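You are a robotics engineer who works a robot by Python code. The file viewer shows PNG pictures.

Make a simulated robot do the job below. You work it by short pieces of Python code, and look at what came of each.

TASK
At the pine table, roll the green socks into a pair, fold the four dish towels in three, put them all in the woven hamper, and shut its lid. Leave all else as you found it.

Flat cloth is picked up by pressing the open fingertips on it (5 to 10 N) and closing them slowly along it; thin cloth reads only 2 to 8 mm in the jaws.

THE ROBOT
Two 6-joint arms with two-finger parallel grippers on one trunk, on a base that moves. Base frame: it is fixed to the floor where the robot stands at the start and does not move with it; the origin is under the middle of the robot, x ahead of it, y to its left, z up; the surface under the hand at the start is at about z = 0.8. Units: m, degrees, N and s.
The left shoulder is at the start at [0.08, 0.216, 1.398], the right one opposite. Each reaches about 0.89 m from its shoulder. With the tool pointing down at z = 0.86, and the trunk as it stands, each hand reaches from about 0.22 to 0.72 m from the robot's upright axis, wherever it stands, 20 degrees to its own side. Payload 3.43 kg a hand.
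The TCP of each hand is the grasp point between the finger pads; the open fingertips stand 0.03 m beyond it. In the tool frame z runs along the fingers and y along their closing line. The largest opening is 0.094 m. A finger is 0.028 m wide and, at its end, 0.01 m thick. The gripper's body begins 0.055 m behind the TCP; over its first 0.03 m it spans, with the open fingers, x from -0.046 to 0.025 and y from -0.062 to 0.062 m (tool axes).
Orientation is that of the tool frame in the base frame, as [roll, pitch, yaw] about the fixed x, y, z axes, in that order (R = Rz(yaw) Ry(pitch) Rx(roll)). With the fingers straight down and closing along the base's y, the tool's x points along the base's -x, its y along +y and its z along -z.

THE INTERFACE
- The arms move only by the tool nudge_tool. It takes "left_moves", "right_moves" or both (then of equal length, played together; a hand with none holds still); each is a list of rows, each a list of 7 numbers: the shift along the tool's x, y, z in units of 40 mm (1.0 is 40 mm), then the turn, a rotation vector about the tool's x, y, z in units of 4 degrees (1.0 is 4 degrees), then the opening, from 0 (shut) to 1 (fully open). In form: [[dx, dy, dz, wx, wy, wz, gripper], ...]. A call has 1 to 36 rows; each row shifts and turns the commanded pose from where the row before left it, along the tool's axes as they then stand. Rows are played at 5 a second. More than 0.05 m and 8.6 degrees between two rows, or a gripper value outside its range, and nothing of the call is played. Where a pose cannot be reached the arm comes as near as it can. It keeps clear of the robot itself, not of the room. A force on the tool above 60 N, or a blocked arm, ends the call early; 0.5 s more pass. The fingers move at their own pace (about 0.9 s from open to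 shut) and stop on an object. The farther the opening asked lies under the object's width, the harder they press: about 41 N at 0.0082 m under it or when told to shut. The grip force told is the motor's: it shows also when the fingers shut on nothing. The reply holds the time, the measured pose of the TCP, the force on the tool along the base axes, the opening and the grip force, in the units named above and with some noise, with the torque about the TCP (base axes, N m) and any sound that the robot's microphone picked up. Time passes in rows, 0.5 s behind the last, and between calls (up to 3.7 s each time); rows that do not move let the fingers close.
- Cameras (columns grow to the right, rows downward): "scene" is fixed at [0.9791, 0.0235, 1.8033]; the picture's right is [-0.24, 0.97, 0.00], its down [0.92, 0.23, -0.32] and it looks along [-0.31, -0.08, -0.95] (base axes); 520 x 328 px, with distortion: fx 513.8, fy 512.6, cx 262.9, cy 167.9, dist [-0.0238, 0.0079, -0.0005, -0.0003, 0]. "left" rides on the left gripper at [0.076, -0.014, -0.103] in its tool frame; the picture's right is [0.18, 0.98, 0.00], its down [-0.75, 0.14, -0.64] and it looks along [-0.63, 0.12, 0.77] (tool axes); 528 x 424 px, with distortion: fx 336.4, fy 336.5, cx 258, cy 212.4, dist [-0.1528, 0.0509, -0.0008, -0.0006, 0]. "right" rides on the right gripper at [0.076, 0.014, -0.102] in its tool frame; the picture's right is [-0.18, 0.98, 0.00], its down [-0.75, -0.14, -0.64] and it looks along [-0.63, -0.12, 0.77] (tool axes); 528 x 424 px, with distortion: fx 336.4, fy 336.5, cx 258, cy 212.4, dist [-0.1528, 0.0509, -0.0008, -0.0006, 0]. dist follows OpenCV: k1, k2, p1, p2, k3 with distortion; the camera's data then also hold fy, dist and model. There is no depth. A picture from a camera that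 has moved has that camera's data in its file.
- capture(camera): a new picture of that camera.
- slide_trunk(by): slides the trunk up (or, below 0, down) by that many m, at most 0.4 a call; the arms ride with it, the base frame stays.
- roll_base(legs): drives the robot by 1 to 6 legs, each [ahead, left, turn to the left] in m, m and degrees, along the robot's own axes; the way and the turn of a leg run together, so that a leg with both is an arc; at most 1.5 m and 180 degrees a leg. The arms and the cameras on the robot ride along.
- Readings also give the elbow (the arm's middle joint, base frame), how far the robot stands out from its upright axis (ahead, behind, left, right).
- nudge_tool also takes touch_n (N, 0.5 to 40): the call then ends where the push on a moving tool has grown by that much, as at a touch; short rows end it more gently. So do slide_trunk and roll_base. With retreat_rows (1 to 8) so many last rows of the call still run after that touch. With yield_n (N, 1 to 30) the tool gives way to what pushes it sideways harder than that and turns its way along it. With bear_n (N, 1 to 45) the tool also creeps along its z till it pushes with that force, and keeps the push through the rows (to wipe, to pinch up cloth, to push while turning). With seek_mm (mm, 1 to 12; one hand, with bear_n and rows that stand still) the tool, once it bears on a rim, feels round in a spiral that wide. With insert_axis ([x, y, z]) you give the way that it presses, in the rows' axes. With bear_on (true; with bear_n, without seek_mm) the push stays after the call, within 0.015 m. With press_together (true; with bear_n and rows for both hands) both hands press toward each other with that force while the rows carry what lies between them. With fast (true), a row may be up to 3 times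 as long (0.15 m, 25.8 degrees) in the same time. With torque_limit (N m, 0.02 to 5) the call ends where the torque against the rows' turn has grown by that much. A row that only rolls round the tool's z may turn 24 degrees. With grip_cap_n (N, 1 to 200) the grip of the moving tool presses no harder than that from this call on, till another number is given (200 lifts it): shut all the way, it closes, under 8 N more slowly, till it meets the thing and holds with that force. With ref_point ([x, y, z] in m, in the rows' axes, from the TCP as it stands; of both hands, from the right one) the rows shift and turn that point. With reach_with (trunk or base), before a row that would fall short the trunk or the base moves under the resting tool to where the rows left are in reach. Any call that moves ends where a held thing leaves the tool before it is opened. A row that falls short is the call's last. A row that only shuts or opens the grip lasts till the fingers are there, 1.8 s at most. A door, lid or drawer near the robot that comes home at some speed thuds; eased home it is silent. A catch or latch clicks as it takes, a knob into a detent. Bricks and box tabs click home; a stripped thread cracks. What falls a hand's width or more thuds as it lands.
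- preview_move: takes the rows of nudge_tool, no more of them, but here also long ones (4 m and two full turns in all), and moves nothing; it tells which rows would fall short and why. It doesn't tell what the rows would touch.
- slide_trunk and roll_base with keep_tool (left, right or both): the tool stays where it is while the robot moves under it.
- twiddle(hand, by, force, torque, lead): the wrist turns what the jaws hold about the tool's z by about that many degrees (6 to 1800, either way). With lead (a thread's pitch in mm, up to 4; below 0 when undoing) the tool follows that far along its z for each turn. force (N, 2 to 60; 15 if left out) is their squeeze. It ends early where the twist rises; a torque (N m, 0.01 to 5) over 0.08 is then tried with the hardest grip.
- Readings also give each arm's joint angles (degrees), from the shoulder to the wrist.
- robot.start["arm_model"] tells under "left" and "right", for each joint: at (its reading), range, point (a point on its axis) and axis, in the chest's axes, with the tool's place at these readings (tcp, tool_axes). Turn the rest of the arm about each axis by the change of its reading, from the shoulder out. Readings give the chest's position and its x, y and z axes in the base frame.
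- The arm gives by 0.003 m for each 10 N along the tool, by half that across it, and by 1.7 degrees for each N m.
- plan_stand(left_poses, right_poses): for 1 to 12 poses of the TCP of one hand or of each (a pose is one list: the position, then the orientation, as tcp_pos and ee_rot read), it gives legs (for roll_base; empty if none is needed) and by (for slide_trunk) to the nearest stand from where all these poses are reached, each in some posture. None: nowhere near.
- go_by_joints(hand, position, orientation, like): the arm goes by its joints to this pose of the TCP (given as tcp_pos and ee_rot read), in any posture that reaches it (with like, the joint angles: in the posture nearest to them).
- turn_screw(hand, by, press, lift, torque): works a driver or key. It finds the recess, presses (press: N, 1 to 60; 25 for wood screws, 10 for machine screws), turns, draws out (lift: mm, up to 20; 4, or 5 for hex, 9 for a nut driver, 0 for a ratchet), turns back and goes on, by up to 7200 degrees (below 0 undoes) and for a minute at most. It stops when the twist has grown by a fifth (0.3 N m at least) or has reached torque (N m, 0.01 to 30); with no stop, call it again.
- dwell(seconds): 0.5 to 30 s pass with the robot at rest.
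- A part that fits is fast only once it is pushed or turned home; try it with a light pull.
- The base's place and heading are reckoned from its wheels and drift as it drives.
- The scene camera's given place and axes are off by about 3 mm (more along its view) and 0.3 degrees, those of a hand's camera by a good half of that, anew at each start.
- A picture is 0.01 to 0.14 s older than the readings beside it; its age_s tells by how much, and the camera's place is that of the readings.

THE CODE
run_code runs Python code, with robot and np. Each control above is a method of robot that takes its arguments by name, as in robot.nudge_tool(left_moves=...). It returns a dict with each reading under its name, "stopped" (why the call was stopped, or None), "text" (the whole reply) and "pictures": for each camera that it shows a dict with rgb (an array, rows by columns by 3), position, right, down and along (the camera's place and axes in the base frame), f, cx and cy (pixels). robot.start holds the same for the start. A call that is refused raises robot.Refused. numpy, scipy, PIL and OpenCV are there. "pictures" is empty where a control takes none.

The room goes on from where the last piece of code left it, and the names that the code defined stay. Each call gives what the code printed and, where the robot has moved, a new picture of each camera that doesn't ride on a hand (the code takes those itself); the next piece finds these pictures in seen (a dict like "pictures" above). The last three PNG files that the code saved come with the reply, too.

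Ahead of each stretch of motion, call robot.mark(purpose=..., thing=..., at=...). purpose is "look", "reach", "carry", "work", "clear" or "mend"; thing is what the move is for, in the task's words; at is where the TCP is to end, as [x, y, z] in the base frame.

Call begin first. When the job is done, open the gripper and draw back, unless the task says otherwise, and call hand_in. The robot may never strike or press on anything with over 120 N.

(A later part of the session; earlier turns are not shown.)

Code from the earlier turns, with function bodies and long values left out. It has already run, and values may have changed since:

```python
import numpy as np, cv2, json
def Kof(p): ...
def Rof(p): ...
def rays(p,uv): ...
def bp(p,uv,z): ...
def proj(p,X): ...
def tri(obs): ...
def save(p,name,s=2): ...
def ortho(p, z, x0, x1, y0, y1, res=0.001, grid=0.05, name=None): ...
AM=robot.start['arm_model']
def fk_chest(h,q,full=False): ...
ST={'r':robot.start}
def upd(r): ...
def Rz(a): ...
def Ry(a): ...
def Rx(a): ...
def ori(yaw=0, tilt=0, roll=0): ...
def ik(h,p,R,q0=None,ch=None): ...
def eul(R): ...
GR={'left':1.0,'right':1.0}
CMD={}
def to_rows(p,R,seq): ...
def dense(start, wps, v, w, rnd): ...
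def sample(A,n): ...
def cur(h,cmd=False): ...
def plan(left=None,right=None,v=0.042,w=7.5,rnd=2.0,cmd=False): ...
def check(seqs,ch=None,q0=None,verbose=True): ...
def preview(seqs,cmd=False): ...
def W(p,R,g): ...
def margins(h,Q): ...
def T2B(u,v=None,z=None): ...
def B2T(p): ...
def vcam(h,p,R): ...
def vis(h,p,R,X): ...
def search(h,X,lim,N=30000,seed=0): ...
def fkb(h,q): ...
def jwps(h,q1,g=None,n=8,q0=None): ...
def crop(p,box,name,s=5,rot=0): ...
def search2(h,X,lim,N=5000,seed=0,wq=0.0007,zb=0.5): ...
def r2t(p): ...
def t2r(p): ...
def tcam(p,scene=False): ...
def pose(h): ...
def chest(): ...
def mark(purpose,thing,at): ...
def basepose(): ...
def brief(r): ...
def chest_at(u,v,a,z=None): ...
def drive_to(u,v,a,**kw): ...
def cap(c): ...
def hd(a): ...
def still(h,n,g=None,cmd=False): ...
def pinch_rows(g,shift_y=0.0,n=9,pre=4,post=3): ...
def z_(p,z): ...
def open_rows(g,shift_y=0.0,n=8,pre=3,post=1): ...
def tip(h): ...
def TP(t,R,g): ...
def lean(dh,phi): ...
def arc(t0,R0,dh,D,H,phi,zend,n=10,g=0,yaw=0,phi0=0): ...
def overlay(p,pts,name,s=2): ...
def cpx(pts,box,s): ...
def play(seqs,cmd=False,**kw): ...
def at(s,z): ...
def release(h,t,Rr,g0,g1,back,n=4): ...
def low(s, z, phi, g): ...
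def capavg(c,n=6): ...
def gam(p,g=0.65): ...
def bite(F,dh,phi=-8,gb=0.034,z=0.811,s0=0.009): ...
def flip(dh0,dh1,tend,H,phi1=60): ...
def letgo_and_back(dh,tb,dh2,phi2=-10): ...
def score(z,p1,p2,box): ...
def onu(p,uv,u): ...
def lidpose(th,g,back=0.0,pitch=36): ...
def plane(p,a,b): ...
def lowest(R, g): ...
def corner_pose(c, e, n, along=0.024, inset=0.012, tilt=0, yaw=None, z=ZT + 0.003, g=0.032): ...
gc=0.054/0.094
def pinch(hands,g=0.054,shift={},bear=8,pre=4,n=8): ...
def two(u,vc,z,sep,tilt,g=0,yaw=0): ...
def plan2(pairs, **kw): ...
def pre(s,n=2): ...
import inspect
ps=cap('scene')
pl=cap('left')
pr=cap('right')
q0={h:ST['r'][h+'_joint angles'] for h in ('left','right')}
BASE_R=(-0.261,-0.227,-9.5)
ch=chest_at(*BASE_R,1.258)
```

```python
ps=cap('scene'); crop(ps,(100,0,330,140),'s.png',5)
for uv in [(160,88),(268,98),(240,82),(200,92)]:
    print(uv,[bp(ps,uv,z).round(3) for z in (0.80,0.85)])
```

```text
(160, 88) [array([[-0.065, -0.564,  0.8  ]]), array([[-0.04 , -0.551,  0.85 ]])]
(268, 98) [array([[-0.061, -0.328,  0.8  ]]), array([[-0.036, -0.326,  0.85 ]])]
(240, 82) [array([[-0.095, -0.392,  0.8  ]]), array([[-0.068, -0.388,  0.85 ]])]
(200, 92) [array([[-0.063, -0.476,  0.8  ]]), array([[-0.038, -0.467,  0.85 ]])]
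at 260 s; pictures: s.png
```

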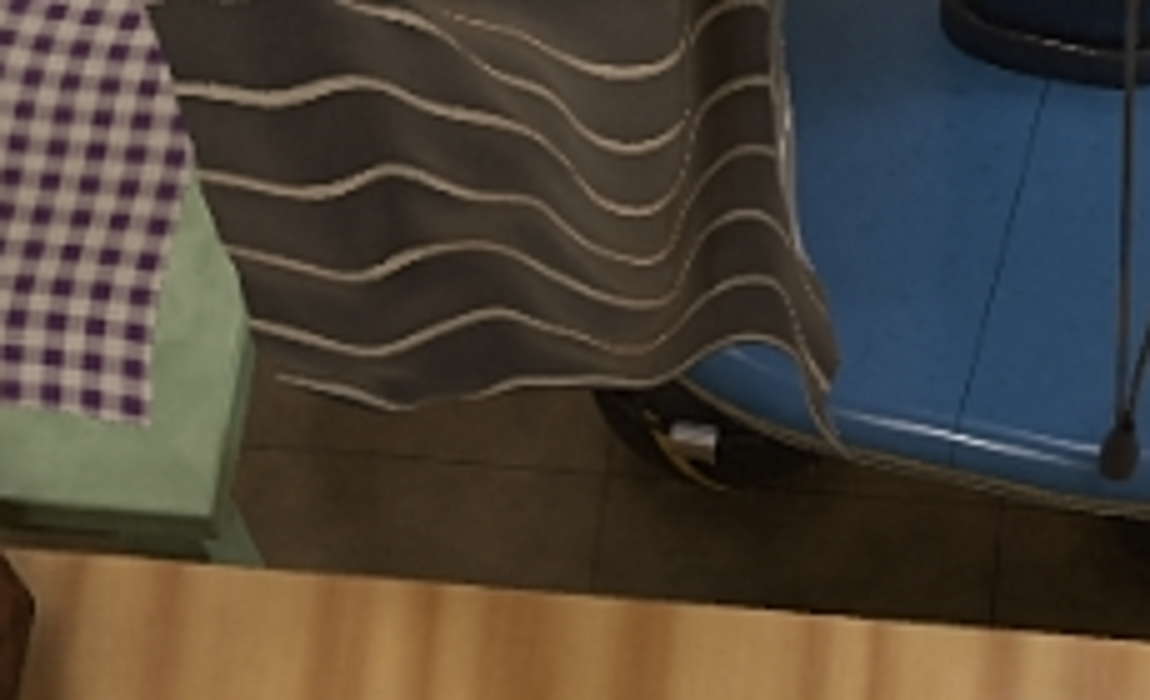

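```python
mark('carry','black dish towel',[0.41,-0.445,0.86])
r=upd(robot.slide_trunk(by=-0.19)); CMD.clear(); brief(r)
s=plan2([two(-0.035,-0.443,0.90,0.170,28),two(0.02,-0.443,0.838,0.172,14),two(0.06,-0.443,0.828,0.172,10)],v=0.03)
check(s)
r=play(s)
```

```text
t 263.3 stopped: None
  left [-0.0645 -0.3622  1.0592] z [ 0.76 -0.   -0.65] y [ 0.  1. -0.] F [ 0.4 -1.7  0.4] gap 0.0026 gf 40.8 q [-42, 28, 0, 117, -38, -104, 28]
  right [-0.0658 -0.5248  1.0554] z [ 0.76 -0.   -0.65] y [ 0.  1. -0.] F [ 0.3  0.2 -1.3] gap 0.0023 gf 41.4 q [1, 19, 0, 133, 8, -102, -5]
  base [-0.594 -0.243 -9.3  ] chest z 1.2578
left 11 rows; worst err 0.0000 at 5 qmin [ -41.   25.    0.   60.  -36. -106.   28.] qmax [-23.  43.   0. 116.  -5. -95.  34.] end [-23.  43.   0.  60.  -5. -95.  31.]
right 11 rows; worst err 0.0000 at 5 qmin [  -3.   18.    0.   67.    1. -104.   -7.] qmax [  1.  40.   0. 132.   8. -97.  -5.] end [ -3.  40.   0.  67.   1. -97.  -6.]
t 266.6 stopped: None
  left [ 0.0546 -0.3575  0.8572] z [ 0.18 -0.   -0.98] y [-0.    1.   -0.01] F [ 0.1 -1.7 -0.9] gap 0.0026 gf 41.0 q [-23, 43, 0, 61, -5, -95, 32]
  right [ 0.0543 -0.529   0.8563] z [ 0.17  0.01 -0.98] y [-0.    1.    0.01] F [-2.1  0.5 -2.1] gap 0.0023 gf 40.7 q [-3, 40, 0, 67, 1, -97, -6]
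  base [-0.594 -0.243 -9.3  ] chest z 1.2578
at 267 s; pictures: scene
```

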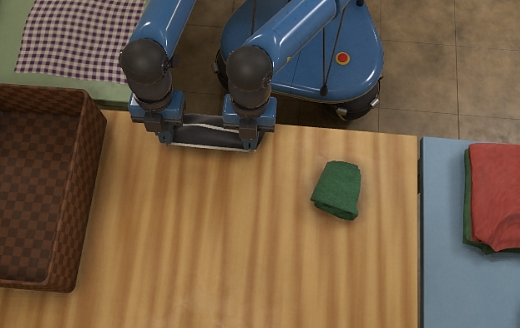

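```python
r=drive_to(-0.255,-0.243,-9.3)
ps=cap('scene'); pl=cap('left'); pr=cap('right')
save(ps,'s.png',2); save(pl,'l.png',2); save(pr,'r.png',2)
```

```text
t 274.7 stopped: None
  left [ 0.3823 -0.361   0.8572] z [ 0.18 -0.01 -0.98] y [ 0.01  1.   -0.01] F [ 1.3 -2.5 -0.4] gap 0.0026 gf 40.4 q [-23, 43, 0, 61, -5, -95, 32]
  right [ 0.3816 -0.5321  0.8571] z [ 0.17  0.   -0.98] y [0.01 1.   0.01] F [ 0.2 -0.2 -1.9] gap 0.0023 gf 41.2 q [-3, 40, 0, 67, 1, -97, -6]
  base [-0.265 -0.238 -9.7  ] chest z 1.2578
at 275 s; pictures: scene, s.png, l.png, r.png
```

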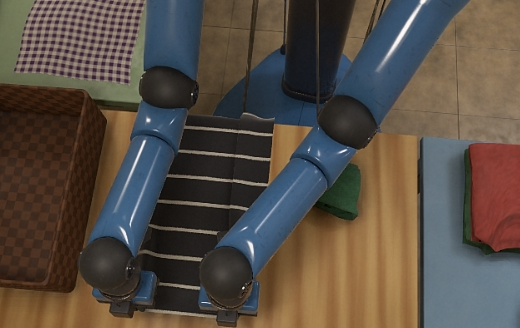

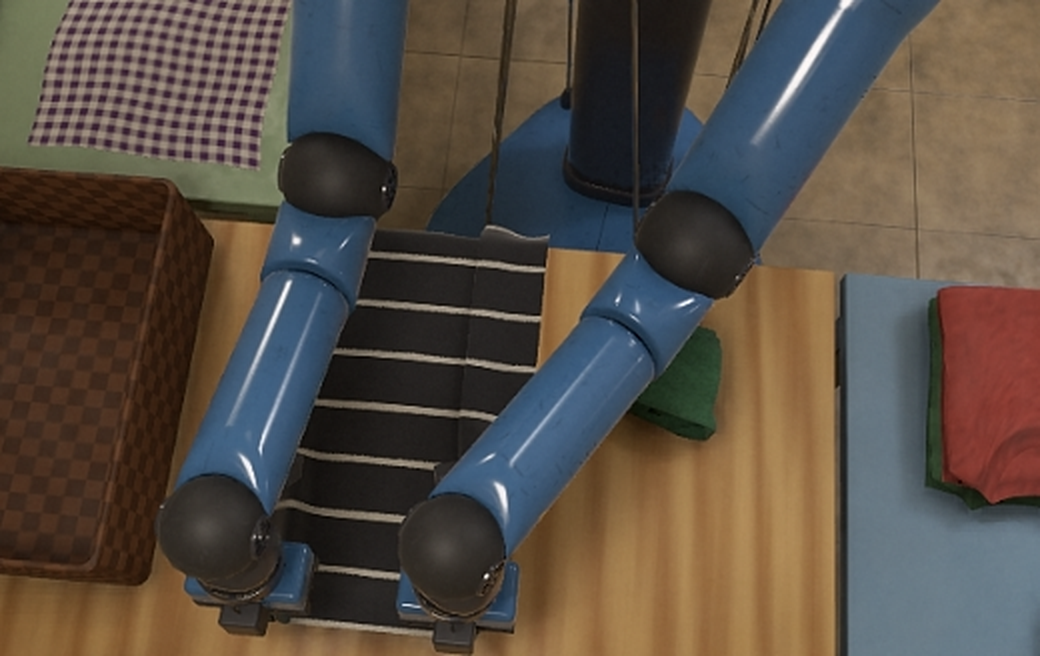

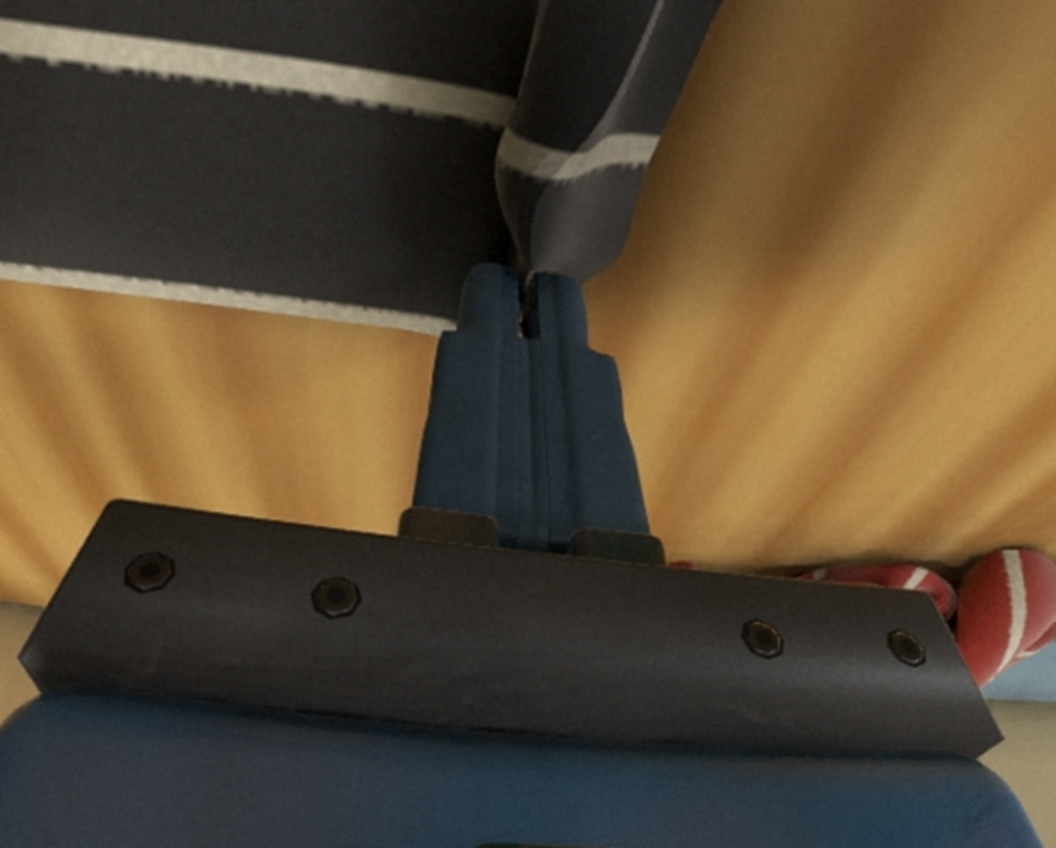

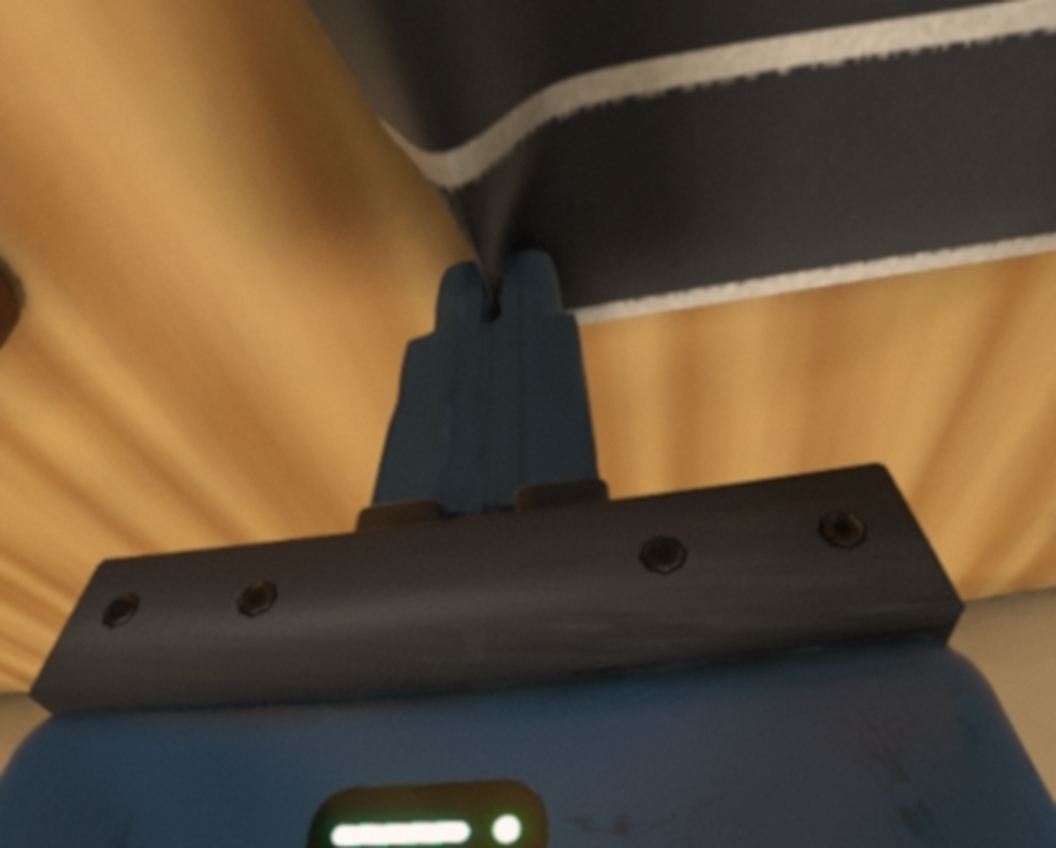

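```python
pa=capavg('scene',6)
crop(gam(pa,0.55),(170,100,300,240),'s.png',7)
ortho(gam(pa,0.55),0.803,-0.06,0.44,-0.66,-0.2,0.0005,0.05,'o.png')
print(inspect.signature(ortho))
```

```text
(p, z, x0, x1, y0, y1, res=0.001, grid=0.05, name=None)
at 275 s; pictures: s.png, o.png
```

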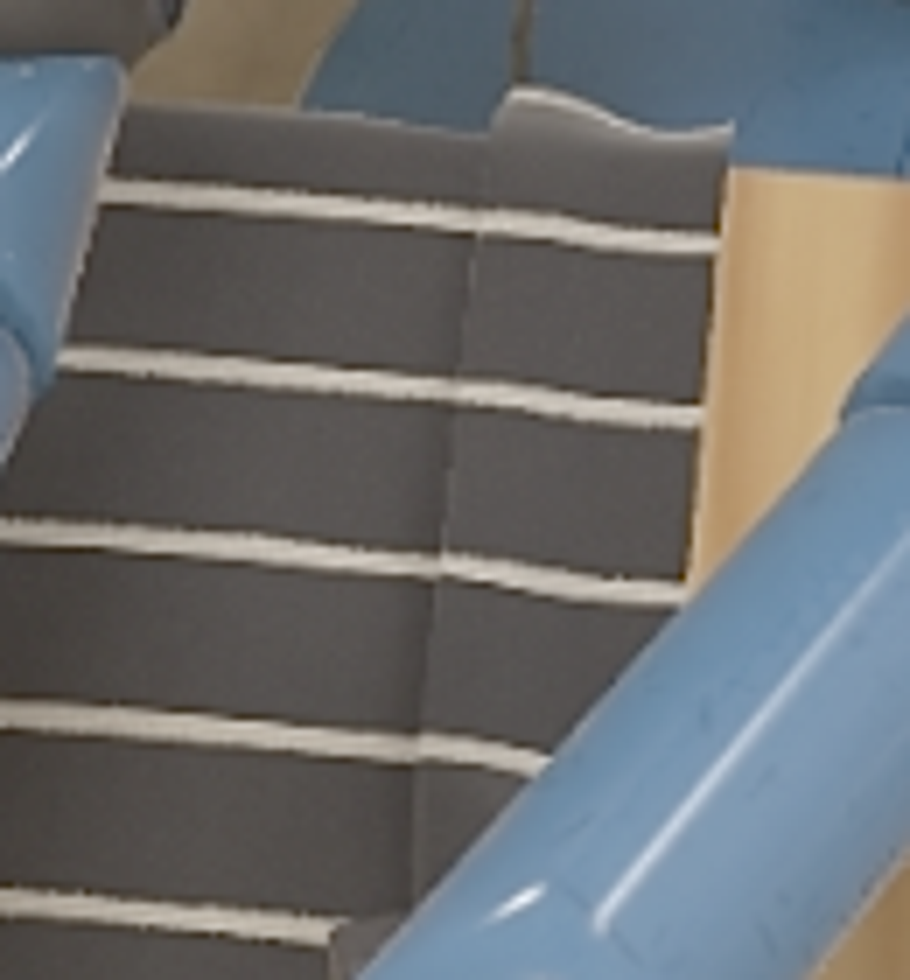

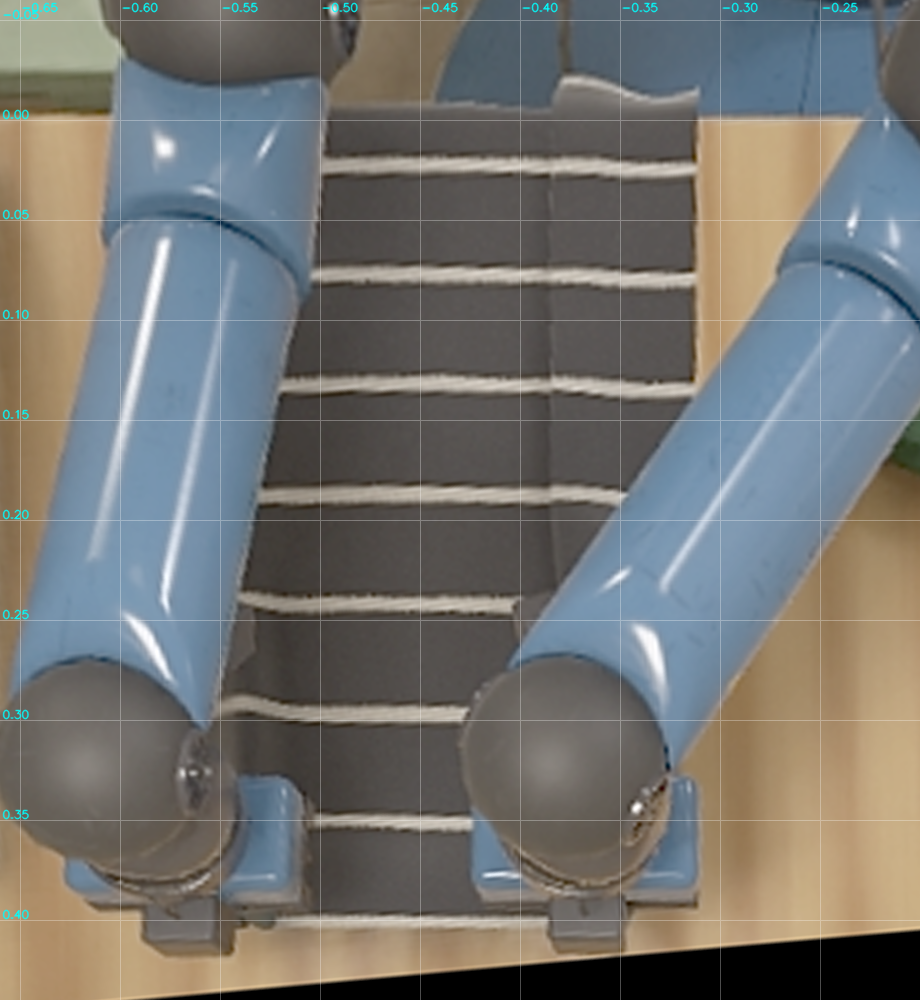

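```python
def fo(phi=0,yaw=-90): return lean(0,phi)@ori(yaw,0)
print(fo(30)[:,2], fo(30)[:,0], fo(30)[:,1])
print(AM['left']['range'])
for zc in (1.258,1.20):
    ch=chest_at(*basepose(),zc)
    for nm,u,z,phi in [('far pinch',0.42,0.803,0),('far pinch',0.40,0.803,0),('top',0.30,0.90,20),('far down',0.21,0.81,45),('near pinch',0.05,0.803,0),('top',0.16,0.9,-10),('near down',0.25,0.815,-20),('near down',0.25,0.815,-30),('near down',0.25,0.815,-40),('wipe',0.32,0.82,-20)]:
        o=[]
        for h,v in (('left',-0.33),('right',-0.565)):
            p,Rr,g=TP([u,v,z],fo(phi),0)
            q0=list(ST['r'][h+'_joint angles']); q0[6]+=0
            q,e=ik(h,p,Rr,q0,ch); o.append((round(e,3),q.round().astype(int).tolist()))
        print(zc,nm,u,phi,o)
```

```text
[-0.5    0.    -0.866] [-0.  1.  0.] [ 0.866  0.    -0.5  ]
[[-107.0, 107.0], [-66.0, 124.0], [0.0, 0.0], [2.0, 147.0], [-164.0, 164.0], [-115.0, 115.0], [-172.0, 172.0]]
1.258 far pinch 0.42 0 [(np.float64(0.0), [-17, 58, 0, 29, 0, -86, -63]), (np.float64(0.002), [-1, 65, 0, 12, 0, -78, 81])]
1.258 far pinch 0.4 0 [(np.float64(0.0), [-18, 51, 0, 43, 0, -93, -62]), (np.float64(0.0), [0, 53, 0, 37, 0, -91, 81])]
1.258 top 0.3 20 [(np.float64(0.042), [-19, 63, 0, 28, 11, -115, -59]), (np.float64(0.039), [0, 66, 0, 22, -4, -115, 80])]
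1.258 far down 0.21 45 [(np.float64(0.014), [-19, 58, 0, 15, 22, -115, -60]), (np.float64(0.008), [0, 64, 0, 2, -7, -112, 81])]
1.258 near pinch 0.05 0 [(np.float64(0.022), [-46, 1, 0, 119, 0, -115, -34]), (np.float64(0.023), [11, -9, 0, 130, 0, -115, 70])]
1.258 top 0.16 -10 [(np.float64(0.045), [-38, 12, 0, 121, -10, -115, -48]), (np.float64(0.043), [7, 6, 0, 129, 4, -115, 76])]
1.258 near down 0.25 -20 [(np.float64(0.0), [-33, 16, 0, 102, -14, -103, -52]), (np.float64(0.0), [5, 12, 0, 108, 5, -100, 77])]
1.258 near down 0.25 -30 [(np.float64(0.0), [-36, 11, 0, 106, -21, -94, -50]), (np.float64(0.0), [6, 6, 0, 113, 8, -89, 76])]
1.258 near down 0.25 -40 [(np.float64(0.0), [-40, 6, 0, 107, -29, -86, -46]), (np.float64(0.0), [8, -1, 0, 115, 11, -76, 74])]
1.258 wipe 0.32 -20 [(np.float64(0.0), [-27, 24, 0, 90, -12, -98, -57]), (np.float64(0.0), [3, 22, 0, 94, 4, -96, 79])]
1.2 far pinch 0.42 0 [(np.float64(0.0), [-17, 56, 0, 43, 0, -99, -63]), (np.float64(0.0), [-1, 59, 0, 35, 0, -95, 81])]
1.2 far pinch 0.4 0 [(np.float64(0.0), [-18, 51, 0, 52, 0, -103, -62]), (np.float64(0.0), [0, 53, 0, 48, 0, -101, 81])]
1.2 top 0.3 20 [(np.float64(0.05), [-19, 81, 0, 2, 10, -110, -61]), (np.float64(0.046), [0, 81, 0, 2, -3, -112, 80])]
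1.2 far down 0.21 45 [(np.float64(0.028), [-20, 68, 0, 2, 22, -115, -61]), (np.float64(0.033), [0, 68, 0, 2, -8, -115, 80])]
1.2 near pinch 0.05 0 [(np.float64(0.054), [-46, 0, 0, 128, 0, -115, -34]), (np.float64(0.054), [11, -11, 0, 139, 0, -115, 70])]
1.2 top 0.16 -10 [(np.float64(0.074), [-38, 13, 0, 127, -11, -115, -50]), (np.float64(0.073), [7, 7, 0, 135, 4, -115, 76])]
1.2 near down 0.25 -20 [(np.float64(0.0), [-33, 20, 0, 108, -14, -112, -55]), (np.float64(0.0), [5, 16, 0, 113, 5, -110, 78])]
1.2 near down 0.25 -30 [(np.float64(0.0), [-36, 15, 0, 112, -22, -104, -54]), (np.float64(0.0), [6, 10, 0, 119, 8, -99, 77])]
1.2 near down 0.25 -40 [(np.float64(0.0), [-40, 10, 0, 114, -29, -94, -51]), (np.float64(0.0), [8, 3, 0, 122, 11, -87, 76])]
1.2 wipe 0.32 -20 [(np.float64(0.0), [-27, 28, 0, 96, -12, -107, -59]), (np.float64(0.0), [3, 26, 0, 99, 4, -105, 79])]
at 275 s; pictures: none, as the robot has not moved
```

```python
def fo(tilt=0,yaw=-90): return lean(180,tilt)@ori(yaw,0)
print(fo(30)[:,2])
for zc in (1.25,1.32,1.36,1.40):
    ch=chest_at(*basepose(),zc)
    print('chest',zc)
    for nm,u,z,phi in [('far pinch',0.42,0.803,0),('top',0.31,0.89,25),('far down',0.22,0.81,45),('wipe',0.15,0.82,45),('near pinch',0.05,0.803,0),('lift',0.09,0.87,0),('top',0.16,0.89,0),('near down',0.25,0.815,-10),('near down',0.25,0.815,-20),('near down',0.25,0.815,-30),('wipe',0.32,0.82,-10),('wipe',0.32,0.82,-20)]:
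        o=[]
        for h,v in (('left',-0.33),('right',-0.565)):
            p,Rr,g=TP([u,v,z],fo(phi),0)
            q,e=ik(h,p,Rr,None,ch); o.append((float(round(e,3)),int(q[3]),int(q[5])))
        print('  ',nm,u,phi,o)
```

```text
[ 0.5   -0.    -0.866]
chest 1.25
   far pinch 0.42 0 [(0.0, 31, -88), (0.0, 12, -78)]
   top 0.31 25 [(0.0, 102, -106), (0.0, 106, -104)]
   far down 0.22 45 [(0.0, 110, -84), (0.0, 120, -70)]
   wipe 0.15 45 [(0.0, 117, -91), (0.0, 131, -72)]
   near pinch 0.05 0 [(0.027, 120, -114), (0.028, 131, -114)]
   lift 0.09 0 [(0.061, 125, -114), (0.064, 134, -114)]
   top 0.16 0 [(0.065, 117, -114), (0.07, 124, -114)]
   near down 0.25 -10 [(0.022, 80, -114), (0.031, 82, -114)]
   near down 0.25 -20 [(0.033, 63, -114), (0.045, 56, -114)]
   near down 0.25 -30 [(0.027, 33, -114), (0.028, 23, -114)]
   wipe 0.32 -10 [(0.0, 62, -113), (0.0, 60, -113)]
   wipe 0.32 -20 [(0.0, 44, -112), (0.0, 39, -112)]
chest 1.32
   far pinch 0.42 0 [(0.011, 12, -70), (0.018, 12, -69)]
   top 0.31 25 [(0.0, 95, -96), (0.0, 99, -93)]
   far down 0.22 45 [(0.0, 100, -73), (0.0, 109, -58)]
   wipe 0.15 45 [(0.0, 107, -81), (0.0, 120, -59)]
   near pinch 0.05 0 [(0.0, 109, -111), (0.0, 120, -111)]
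   lift 0.09 0 [(0.023, 115, -114), (0.026, 124, -114)]
   top 0.16 0 [(0.027, 108, -114), (0.032, 114, -114)]
   near down 0.25 -10 [(0.0, 71, -109), (0.0, 73, -111)]
   near down 0.25 -20 [(0.0, 58, -111), (0.0, 58, -114)]
   near down 0.25 -30 [(0.0, 38, -109), (0.0, 35, -111)]
   wipe 0.32 -10 [(0.0, 50, -101), (0.0, 48, -101)]
   wipe 0.32 -20 [(0.0, 19, -94), (0.004, 12, -91)]
chest 1.36
   far pinch 0.42 0 [(0.024, 12, -64), (0.031, 12, -63)]
   top 0.31 25 [(0.0, 91, -90), (0.0, 95, -86)]
   far down 0.22 45 [(0.0, 92, -68), (0.0, 102, -51)]
   wipe 0.15 45 [(0.0, 100, -76), (0.0, 112, -53)]
   near pinch 0.05 0 [(0.0, 103, -103), (0.0, 114, -104)]
   lift 0.09 0 [(0.0, 109, -114), (0.004, 118, -114)]
   top 0.16 0 [(0.004, 102, -114), (0.01, 108, -114)]
   near down 0.25 -10 [(0.0, 64, -102), (0.0, 66, -104)]
   near down 0.25 -20 [(0.0, 49, -103), (0.0, 49, -106)]
   near down 0.25 -30 [(0.001, 12, -93), (0.004, 12, -95)]
   wipe 0.32 -10 [(0.0, 40, -92), (0.0, 37, -92)]
   wipe 0.32 -20 [(0.011, 12, -84), (0.016, 12, -86)]
chest 1.4
   far pinch 0.42 0 [(0.039, 12, -58), (0.046, 12, -57)]
   top 0.31 25 [(0.0, 85, -83), (0.0, 89, -80)]
   far down 0.22 45 [(0.0, 84, -62), (0.0, 94, -44)]
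   wipe 0.15 45 [(0.0, 92, -71), (0.0, 105, -46)]
   near pinch 0.05 0 [(0.0, 97, -96), (0.0, 107, -96)]
   lift 0.09 0 [(0.0, 103, -108), (0.0, 112, -109)]
   top 0.16 0 [(0.0, 97, -109), (0.0, 103, -110)]
   near down 0.25 -10 [(0.0, 55, -94), (0.0, 57, -96)]
   near down 0.25 -20 [(0.0, 35, -93), (0.0, 35, -95)]
   near down 0.25 -30 [(0.015, 12, -87), (0.018, 12, -89)]
   wipe 0.32 -10 [(0.0, 15, -76), (0.002, 12, -75)]
   wipe 0.32 -20 [(0.025, 12, -79), (0.03, 12, -80)]
at 275 s; pictures: none, as the robot has not moved
```

```python
mark('carry','black dish towel',[0.43,-0.447,0.836])
s=plan2([two(0.42,-0.447,0.822,0.172,10),two(0.436,-0.447,0.808,0.172,9)],v=0.02)
r=play(s,quiet=True)
mark('work','black dish towel',[0.43,-0.447,0.834])
g=0.058/0.094
r=upd(robot.nudge_tool(left_moves=open_rows(g,0.028),right_moves=open_rows(g,-0.028),bear_n=4)); GR['left']=GR['right']=g; CMD.clear(); brief(r)
ps=cap('scene'); pl=cap('left'); pr=cap('right')
save(gam(ps,0.7),'s.png',2); save(gam(pl,0.7),'l.png',2); save(gam(pr,0.7),'r.png',2)
```

```text
t 279.4 stopped: None
  left [ 0.4323 -0.3344  0.8336] z [ 0.16  0.   -0.99] y [-0.  1.  0.] F [ 0.7 -4.2  4.6] gap 0.0574 gf 0.1 q [-18, 52, 0, 41, -4, -84, 28]
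  right [ 0.4321 -0.5608  0.8331] z [ 0.16 -0.   -0.99] y [ 0.  1. -0.] F [-0.2  0.9  1.9] gap 0.0583 gf 0.0 q [-1, 54, 0, 36, 1, -81, -9]
  base [-0.265 -0.238 -9.7  ] chest z 1.2579
at 279 s; pictures: scene, s.png, l.png, r.png
```

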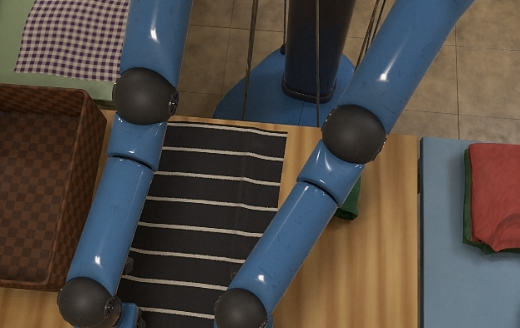

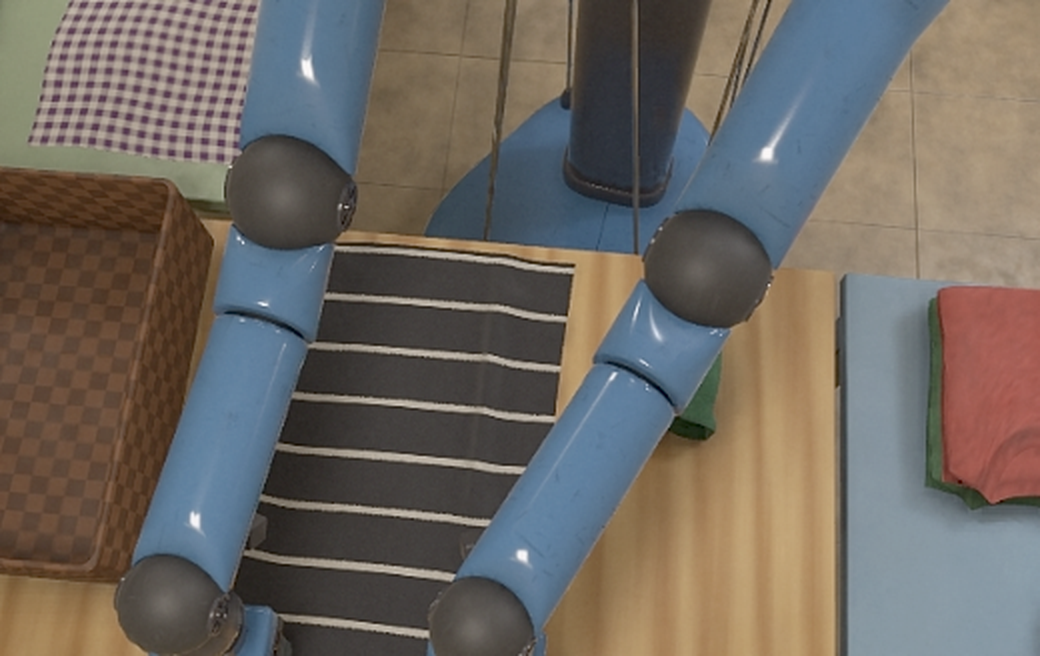

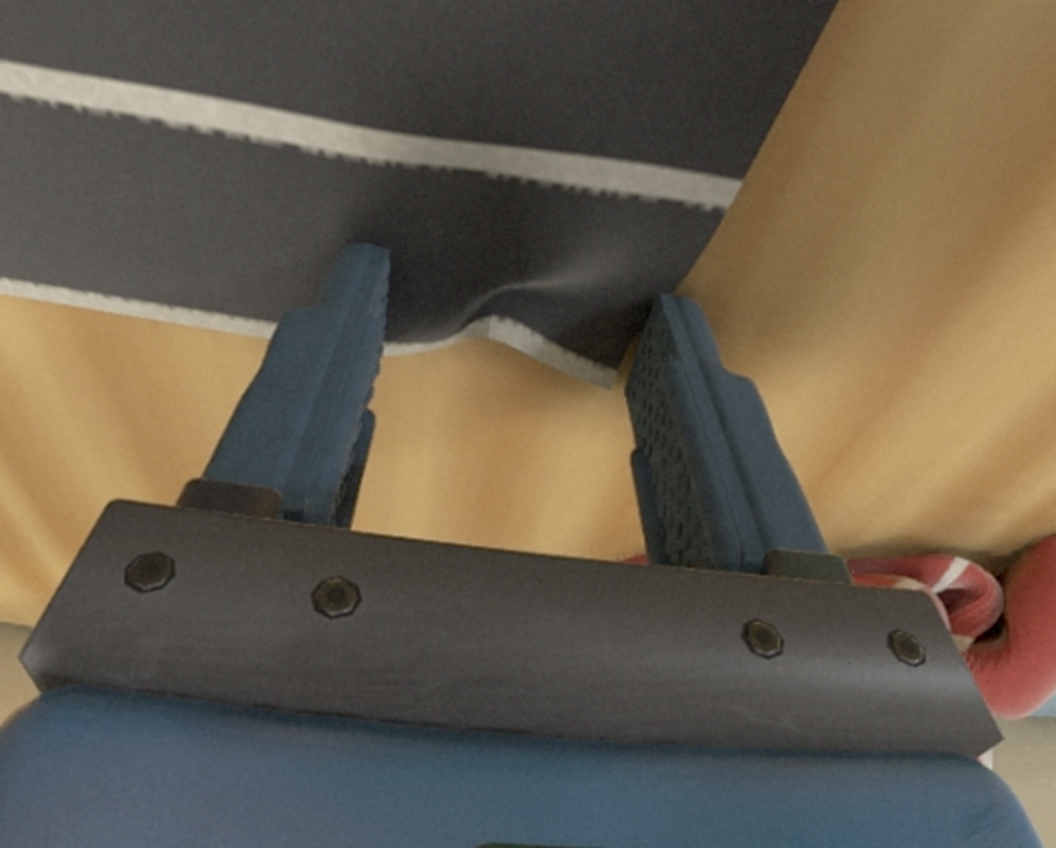

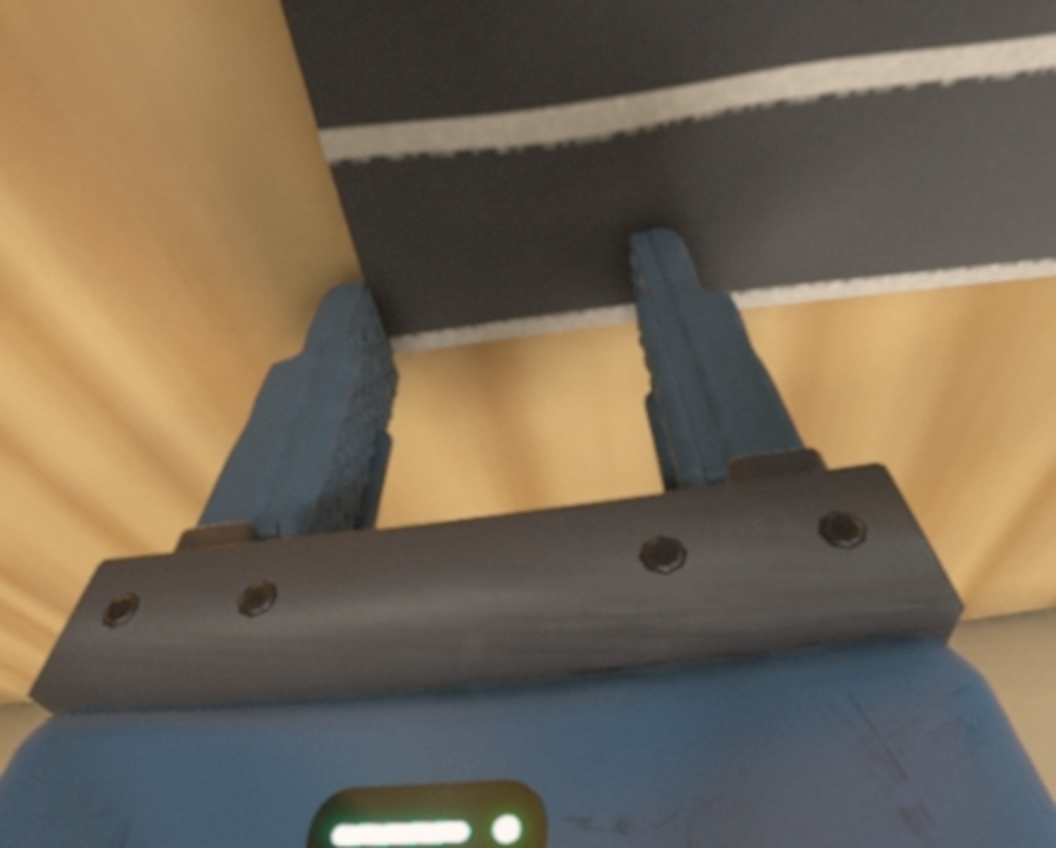

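```python
print('left far corner',bp(pl,(612/2,388/2),0.803), 'left edge',bp(pl,(742/2,180/2),0.803),bp(pl,(835/2,2/2),0.803),'hem',bp(pl,(5/2,298/2),0.803),bp(pl,(250/2,332/2),0.803))
print('right far corner',bp(pr,(394/2,351/2),0.803),'edge',bp(pr,(320/2,130/2),0.803),bp(pr,(283/2,2/2),0.803),'hem',bp(pr,(1050/2,278/2),0.803))
pa=capavg('scene',4)
ortho(gam(pa,0.6),0.803,-0.03,0.44,-0.66,-0.2,0.0005,0.05,'o.png')
```

```text
left far corner [[ 0.4574 -0.3054  0.803 ]] left edge [[ 0.396 -0.297  0.803]] [[ 0.3618 -0.2948  0.803 ]] hem [[ 0.4574 -0.4588  0.803 ]] [[ 0.457  -0.3964  0.803 ]]
right far corner [[ 0.4427 -0.5915  0.803 ]] edge [[ 0.3873 -0.5879  0.803 ]] [[ 0.3651 -0.5857  0.803 ]] hem [[ 0.4505 -0.4331  0.803 ]]
at 279 s; pictures: o.png
```

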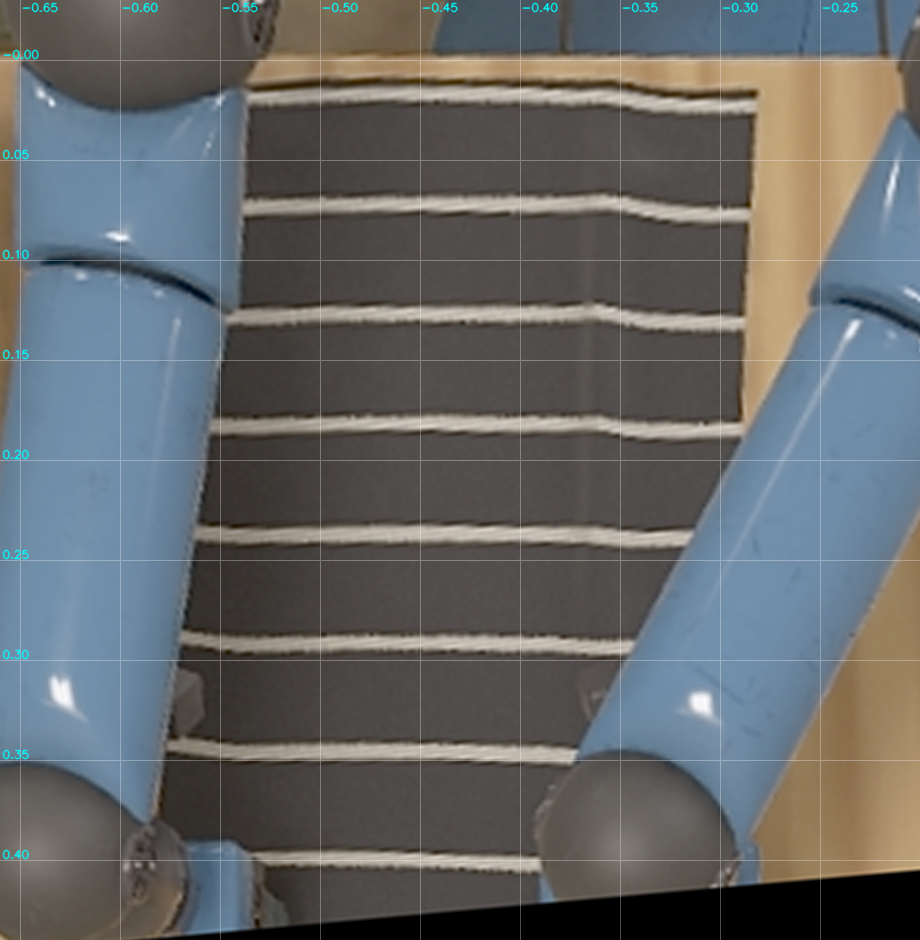

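```python
def fpose(hdg,tilt=0,cam=-90): return lean(hdg+180,tilt)@ori(hdg+cam,0)
def fold_geom(cL,cR,hdg,sgn,ins=0.027,hem=0.008,g=0.054):
    # sgn -1: far hem comes toward the robot; +1: near hem goes away
    n=hd(hdg)*sgn; e=hd(hdg+90)
    return {'left':z_(np.r_[cL[:2],0]-e*ins+n*(hem+g/2),0.803),'right':z_(np.r_[cR[:2],0]+e*ins+n*(hem+g/2),0.803)},n
hdg=-2.5
T0,nn=fold_geom((0.457,-0.299),(0.4435,-0.5915),hdg,-1)
print(T0)
mark('reach','black dish towel',T0['right']+[0,0,0.03])
wp={}
for h in ('left','right'):
    t=tip(h); 
    wp[h]=[TP(t+[-0.002,0,0.018],ori(-5,8),gc),TP(z_(T0[h],0.824),fpose(hdg+15,1),gc),TP(z_(T0[h],0.809),fpose(hdg),gc)]
s=plan2(list(zip(wp['left'],wp['right'])),v=0.02,w=8.2,rnd=1.5); check(s)
r=play(s)
pl=cap('left'); pr=cap('right'); save(gam(pl,0.7),'l.png',2); save(gam(pr,0.7),'r.png',2)
```

```text
{'left': array([ 0.4209, -0.3244,  0.803 ]), 'right': array([ 0.4097, -0.563 ,  0.803 ])}
left 14 rows; worst err 0.0000 at 13 qmin [-18.  52.   0.  31.  -4. -92. -66.] qmax [-17.  57.   0.  44.   0. -85.  26.] end [-17.  57.   0.  31.   0. -88. -66.]
right 14 rows; worst err 0.0000 at 12 qmin [ -1.  54.   0.  29.  -1. -91.  -7.] qmax [ -1.  58.   0.  39.   1. -82.  84.] end [ -1.  58.   0.  29.  -0. -87.  84.]
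t 282.6 stopped: None
  left [ 0.4211 -0.3231  0.8365] z [ 0.  0. -1.] y [ 1.   -0.04  0.  ] F [-0.8 -1.2  1.4] gap 0.0534 gf 0.0 q [-17, 56, 0, 32, 0, -88, -66]
  right [ 0.41   -0.5639  0.8372] z [ 0. -0. -1.] y [ 1.   -0.04  0.  ] F [ 0.2 -1.7 -1.2] gap 0.0542 gf 0.1 q [-1, 58, 0, 30, 0, -87, 84]
  base [-0.265 -0.238 -9.7  ] chest z 1.2578
at 283 s; pictures: scene, l.png, r.png
```

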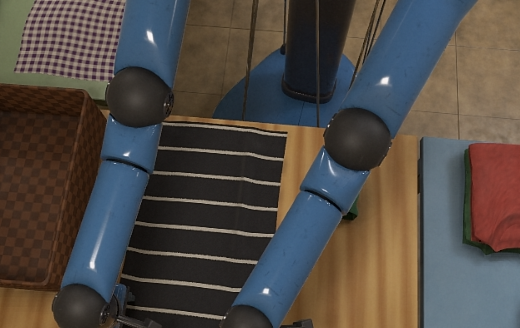

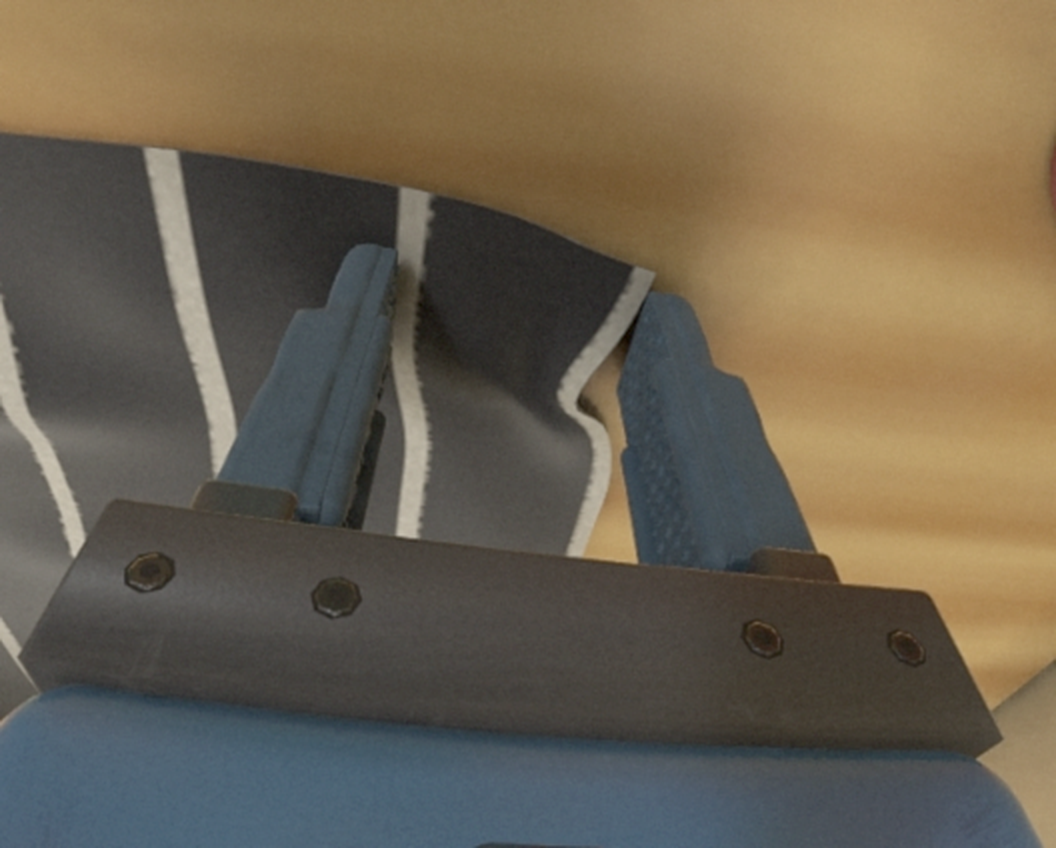

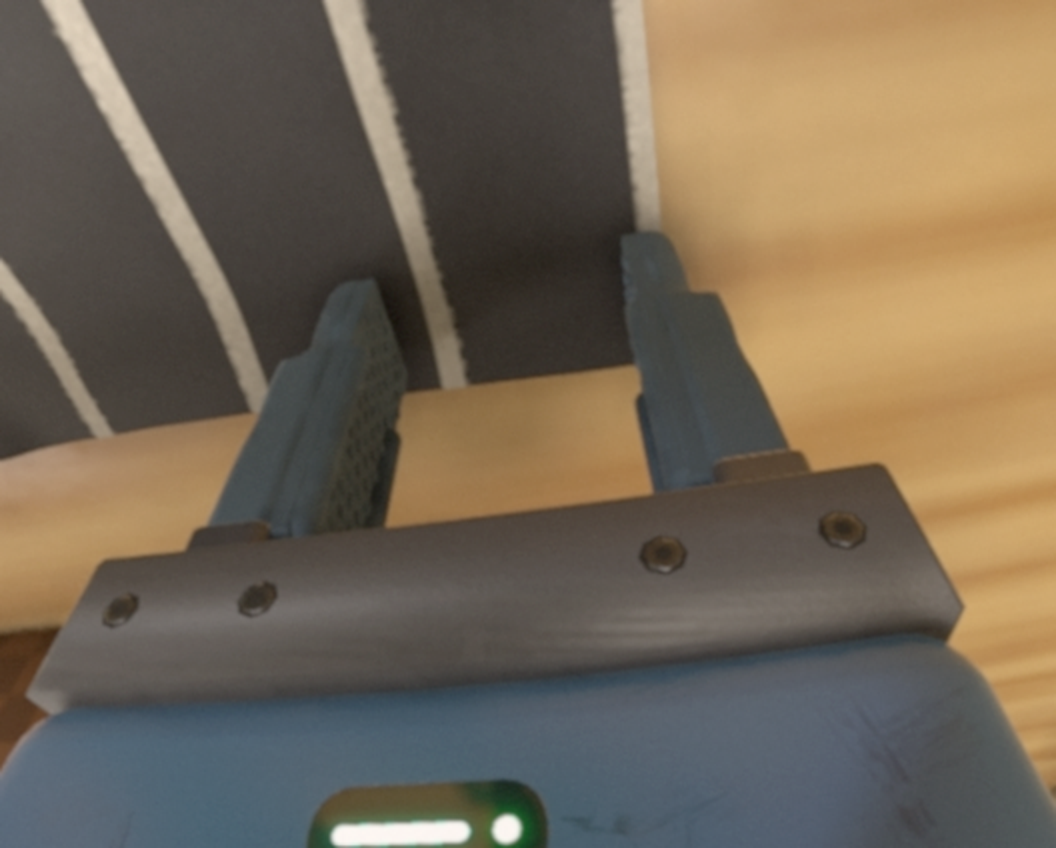

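```python
T0['left']=T0['left']+[-0.009,0,0]; T0['right']=T0['right']+[-0.002,0,0]
s={h:[TP(z_(T0[h],0.807),fpose(hdg),gc),TP(z_(T0[h],0.804),fpose(hdg),gc)] for h in T0}
r=play(s,quiet=True)
mark('work','black dish towel',T0['right']+[-0.027,0,0.03])
r=pinch(['left','right'],shift={'left':-0.025,'right':-0.025},bear=7,pre=3)
pl=cap('left'); pr=cap('right'); save(gam(pl,0.7),'l.png',2); save(gam(pr,0.7),'r.png',2)
```

```text
t 286.7 stopped: None
  left [ 0.3873 -0.3237  0.8319] z [ 0. -0. -1.] y [ 1.   -0.04  0.  ] F [ 4.9 -2.5  7.8] gap 0.0081 gf 37.7 q [-18, 47, 0, 50, 0, -96, -65]
  right [ 0.3845 -0.5614  0.8314] z [ 0.01 -0.   -1.  ] y [ 1.   -0.04  0.01] F [ 2.7 -1.7  6.5] gap 0.0032 gf 4.7 q [-1, 49, 0, 46, 0, -95, 83]
  base [-0.264 -0.238 -9.7  ] chest z 1.2578
at 287 s; pictures: scene, l.png, r.png
```

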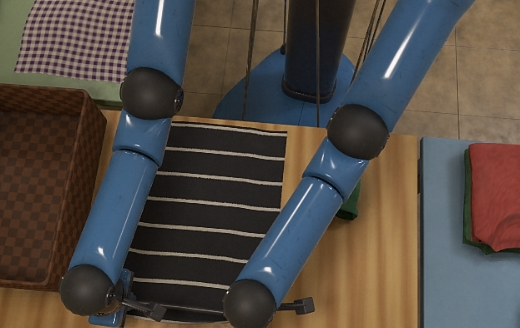

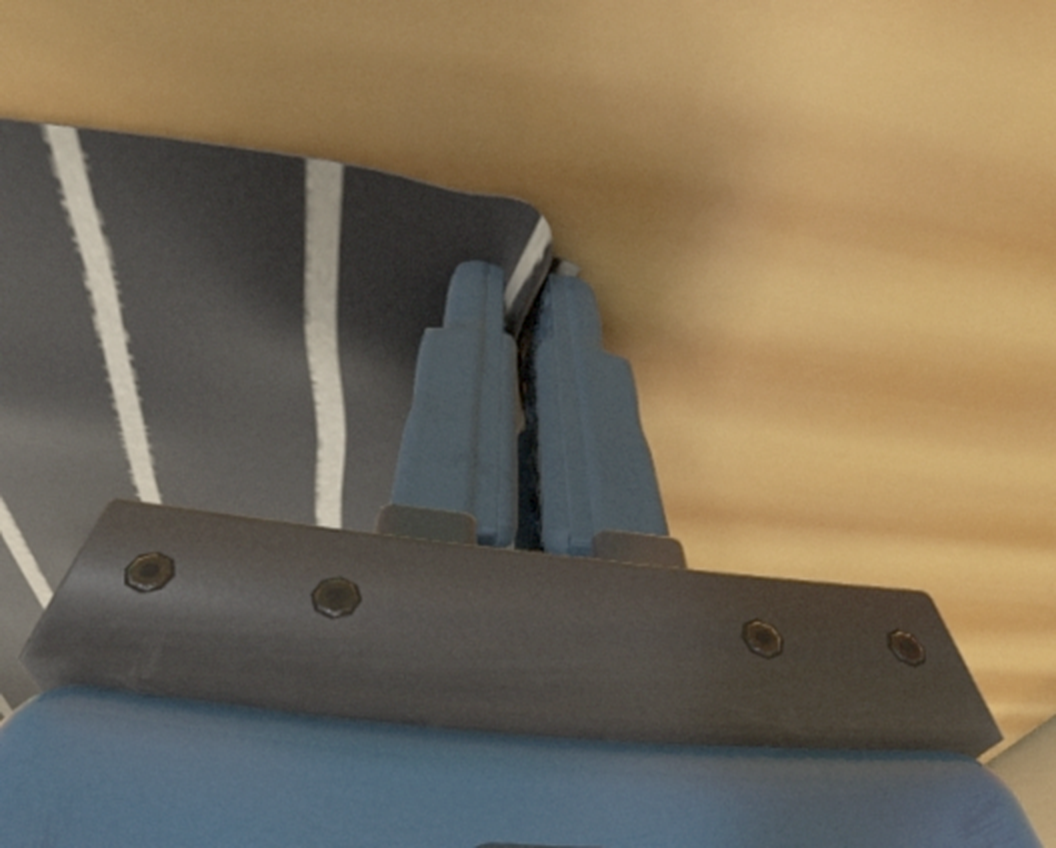

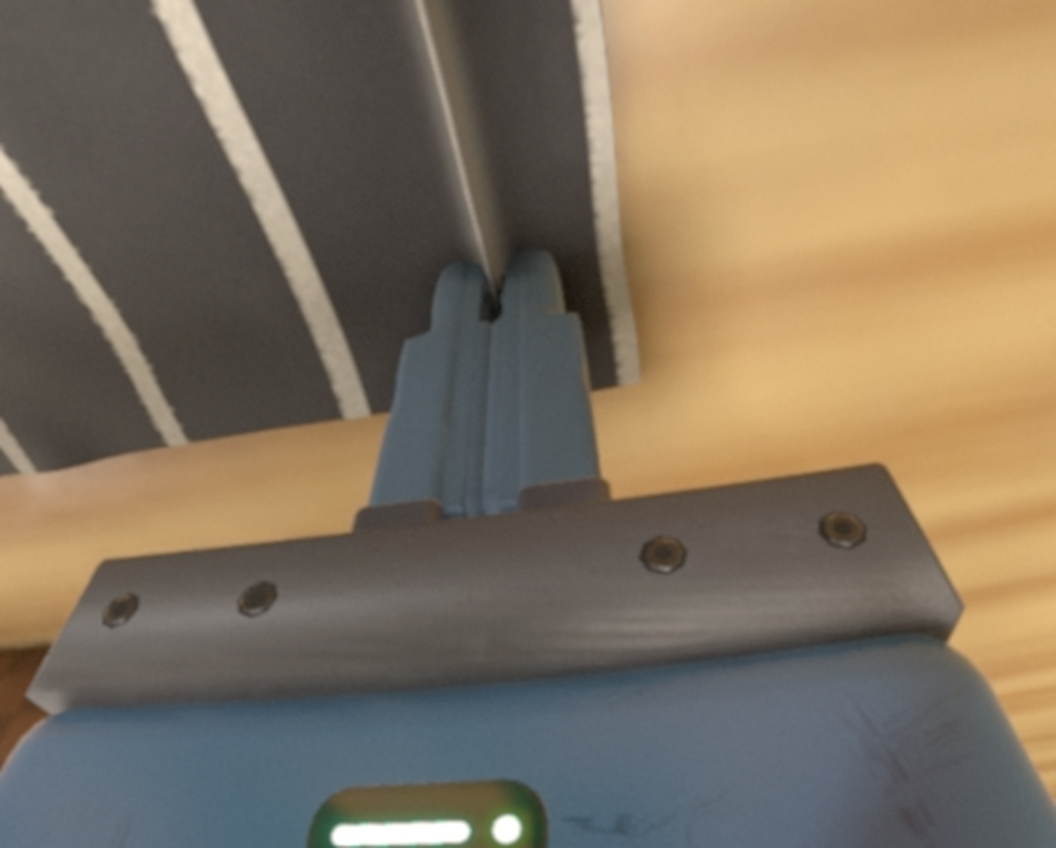

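```python
print('R stripes',[bp(pr,(x/2,y/2),0.803).round(3) for x,y in [(355,412),(178,443),(628,383),(175,3),(590,3)]],tip('right'))
print('L stripes',[bp(pl,(x/2,y/2),0.803).round(3) for x,y in [(325,162),(60,127),(328,520),(570,268)]],tip('left'))
pa=capavg('scene',4)
ortho(gam(pa,0.6),0.803,-0.03,0.44,-0.66,-0.2,0.0005,0.05,'o.png')
```

```text
R stripes [array([[ 0.339, -0.579,  0.803]]), array([[ 0.288, -0.578,  0.803]]), array([[ 0.407, -0.586,  0.803]]), array([[ 0.341, -0.485,  0.803]]), array([[ 0.411, -0.503,  0.803]])] [ 0.3847 -0.5614  0.8014]
L stripes [array([[ 0.345, -0.294,  0.803]]), array([[ 0.292, -0.292,  0.803]]), array([[ 0.342, -0.4  ,  0.803]]), array([[ 0.397, -0.311,  0.803]])] [ 0.3874 -0.3237  0.8019]
at 287 s; pictures: o.png
```

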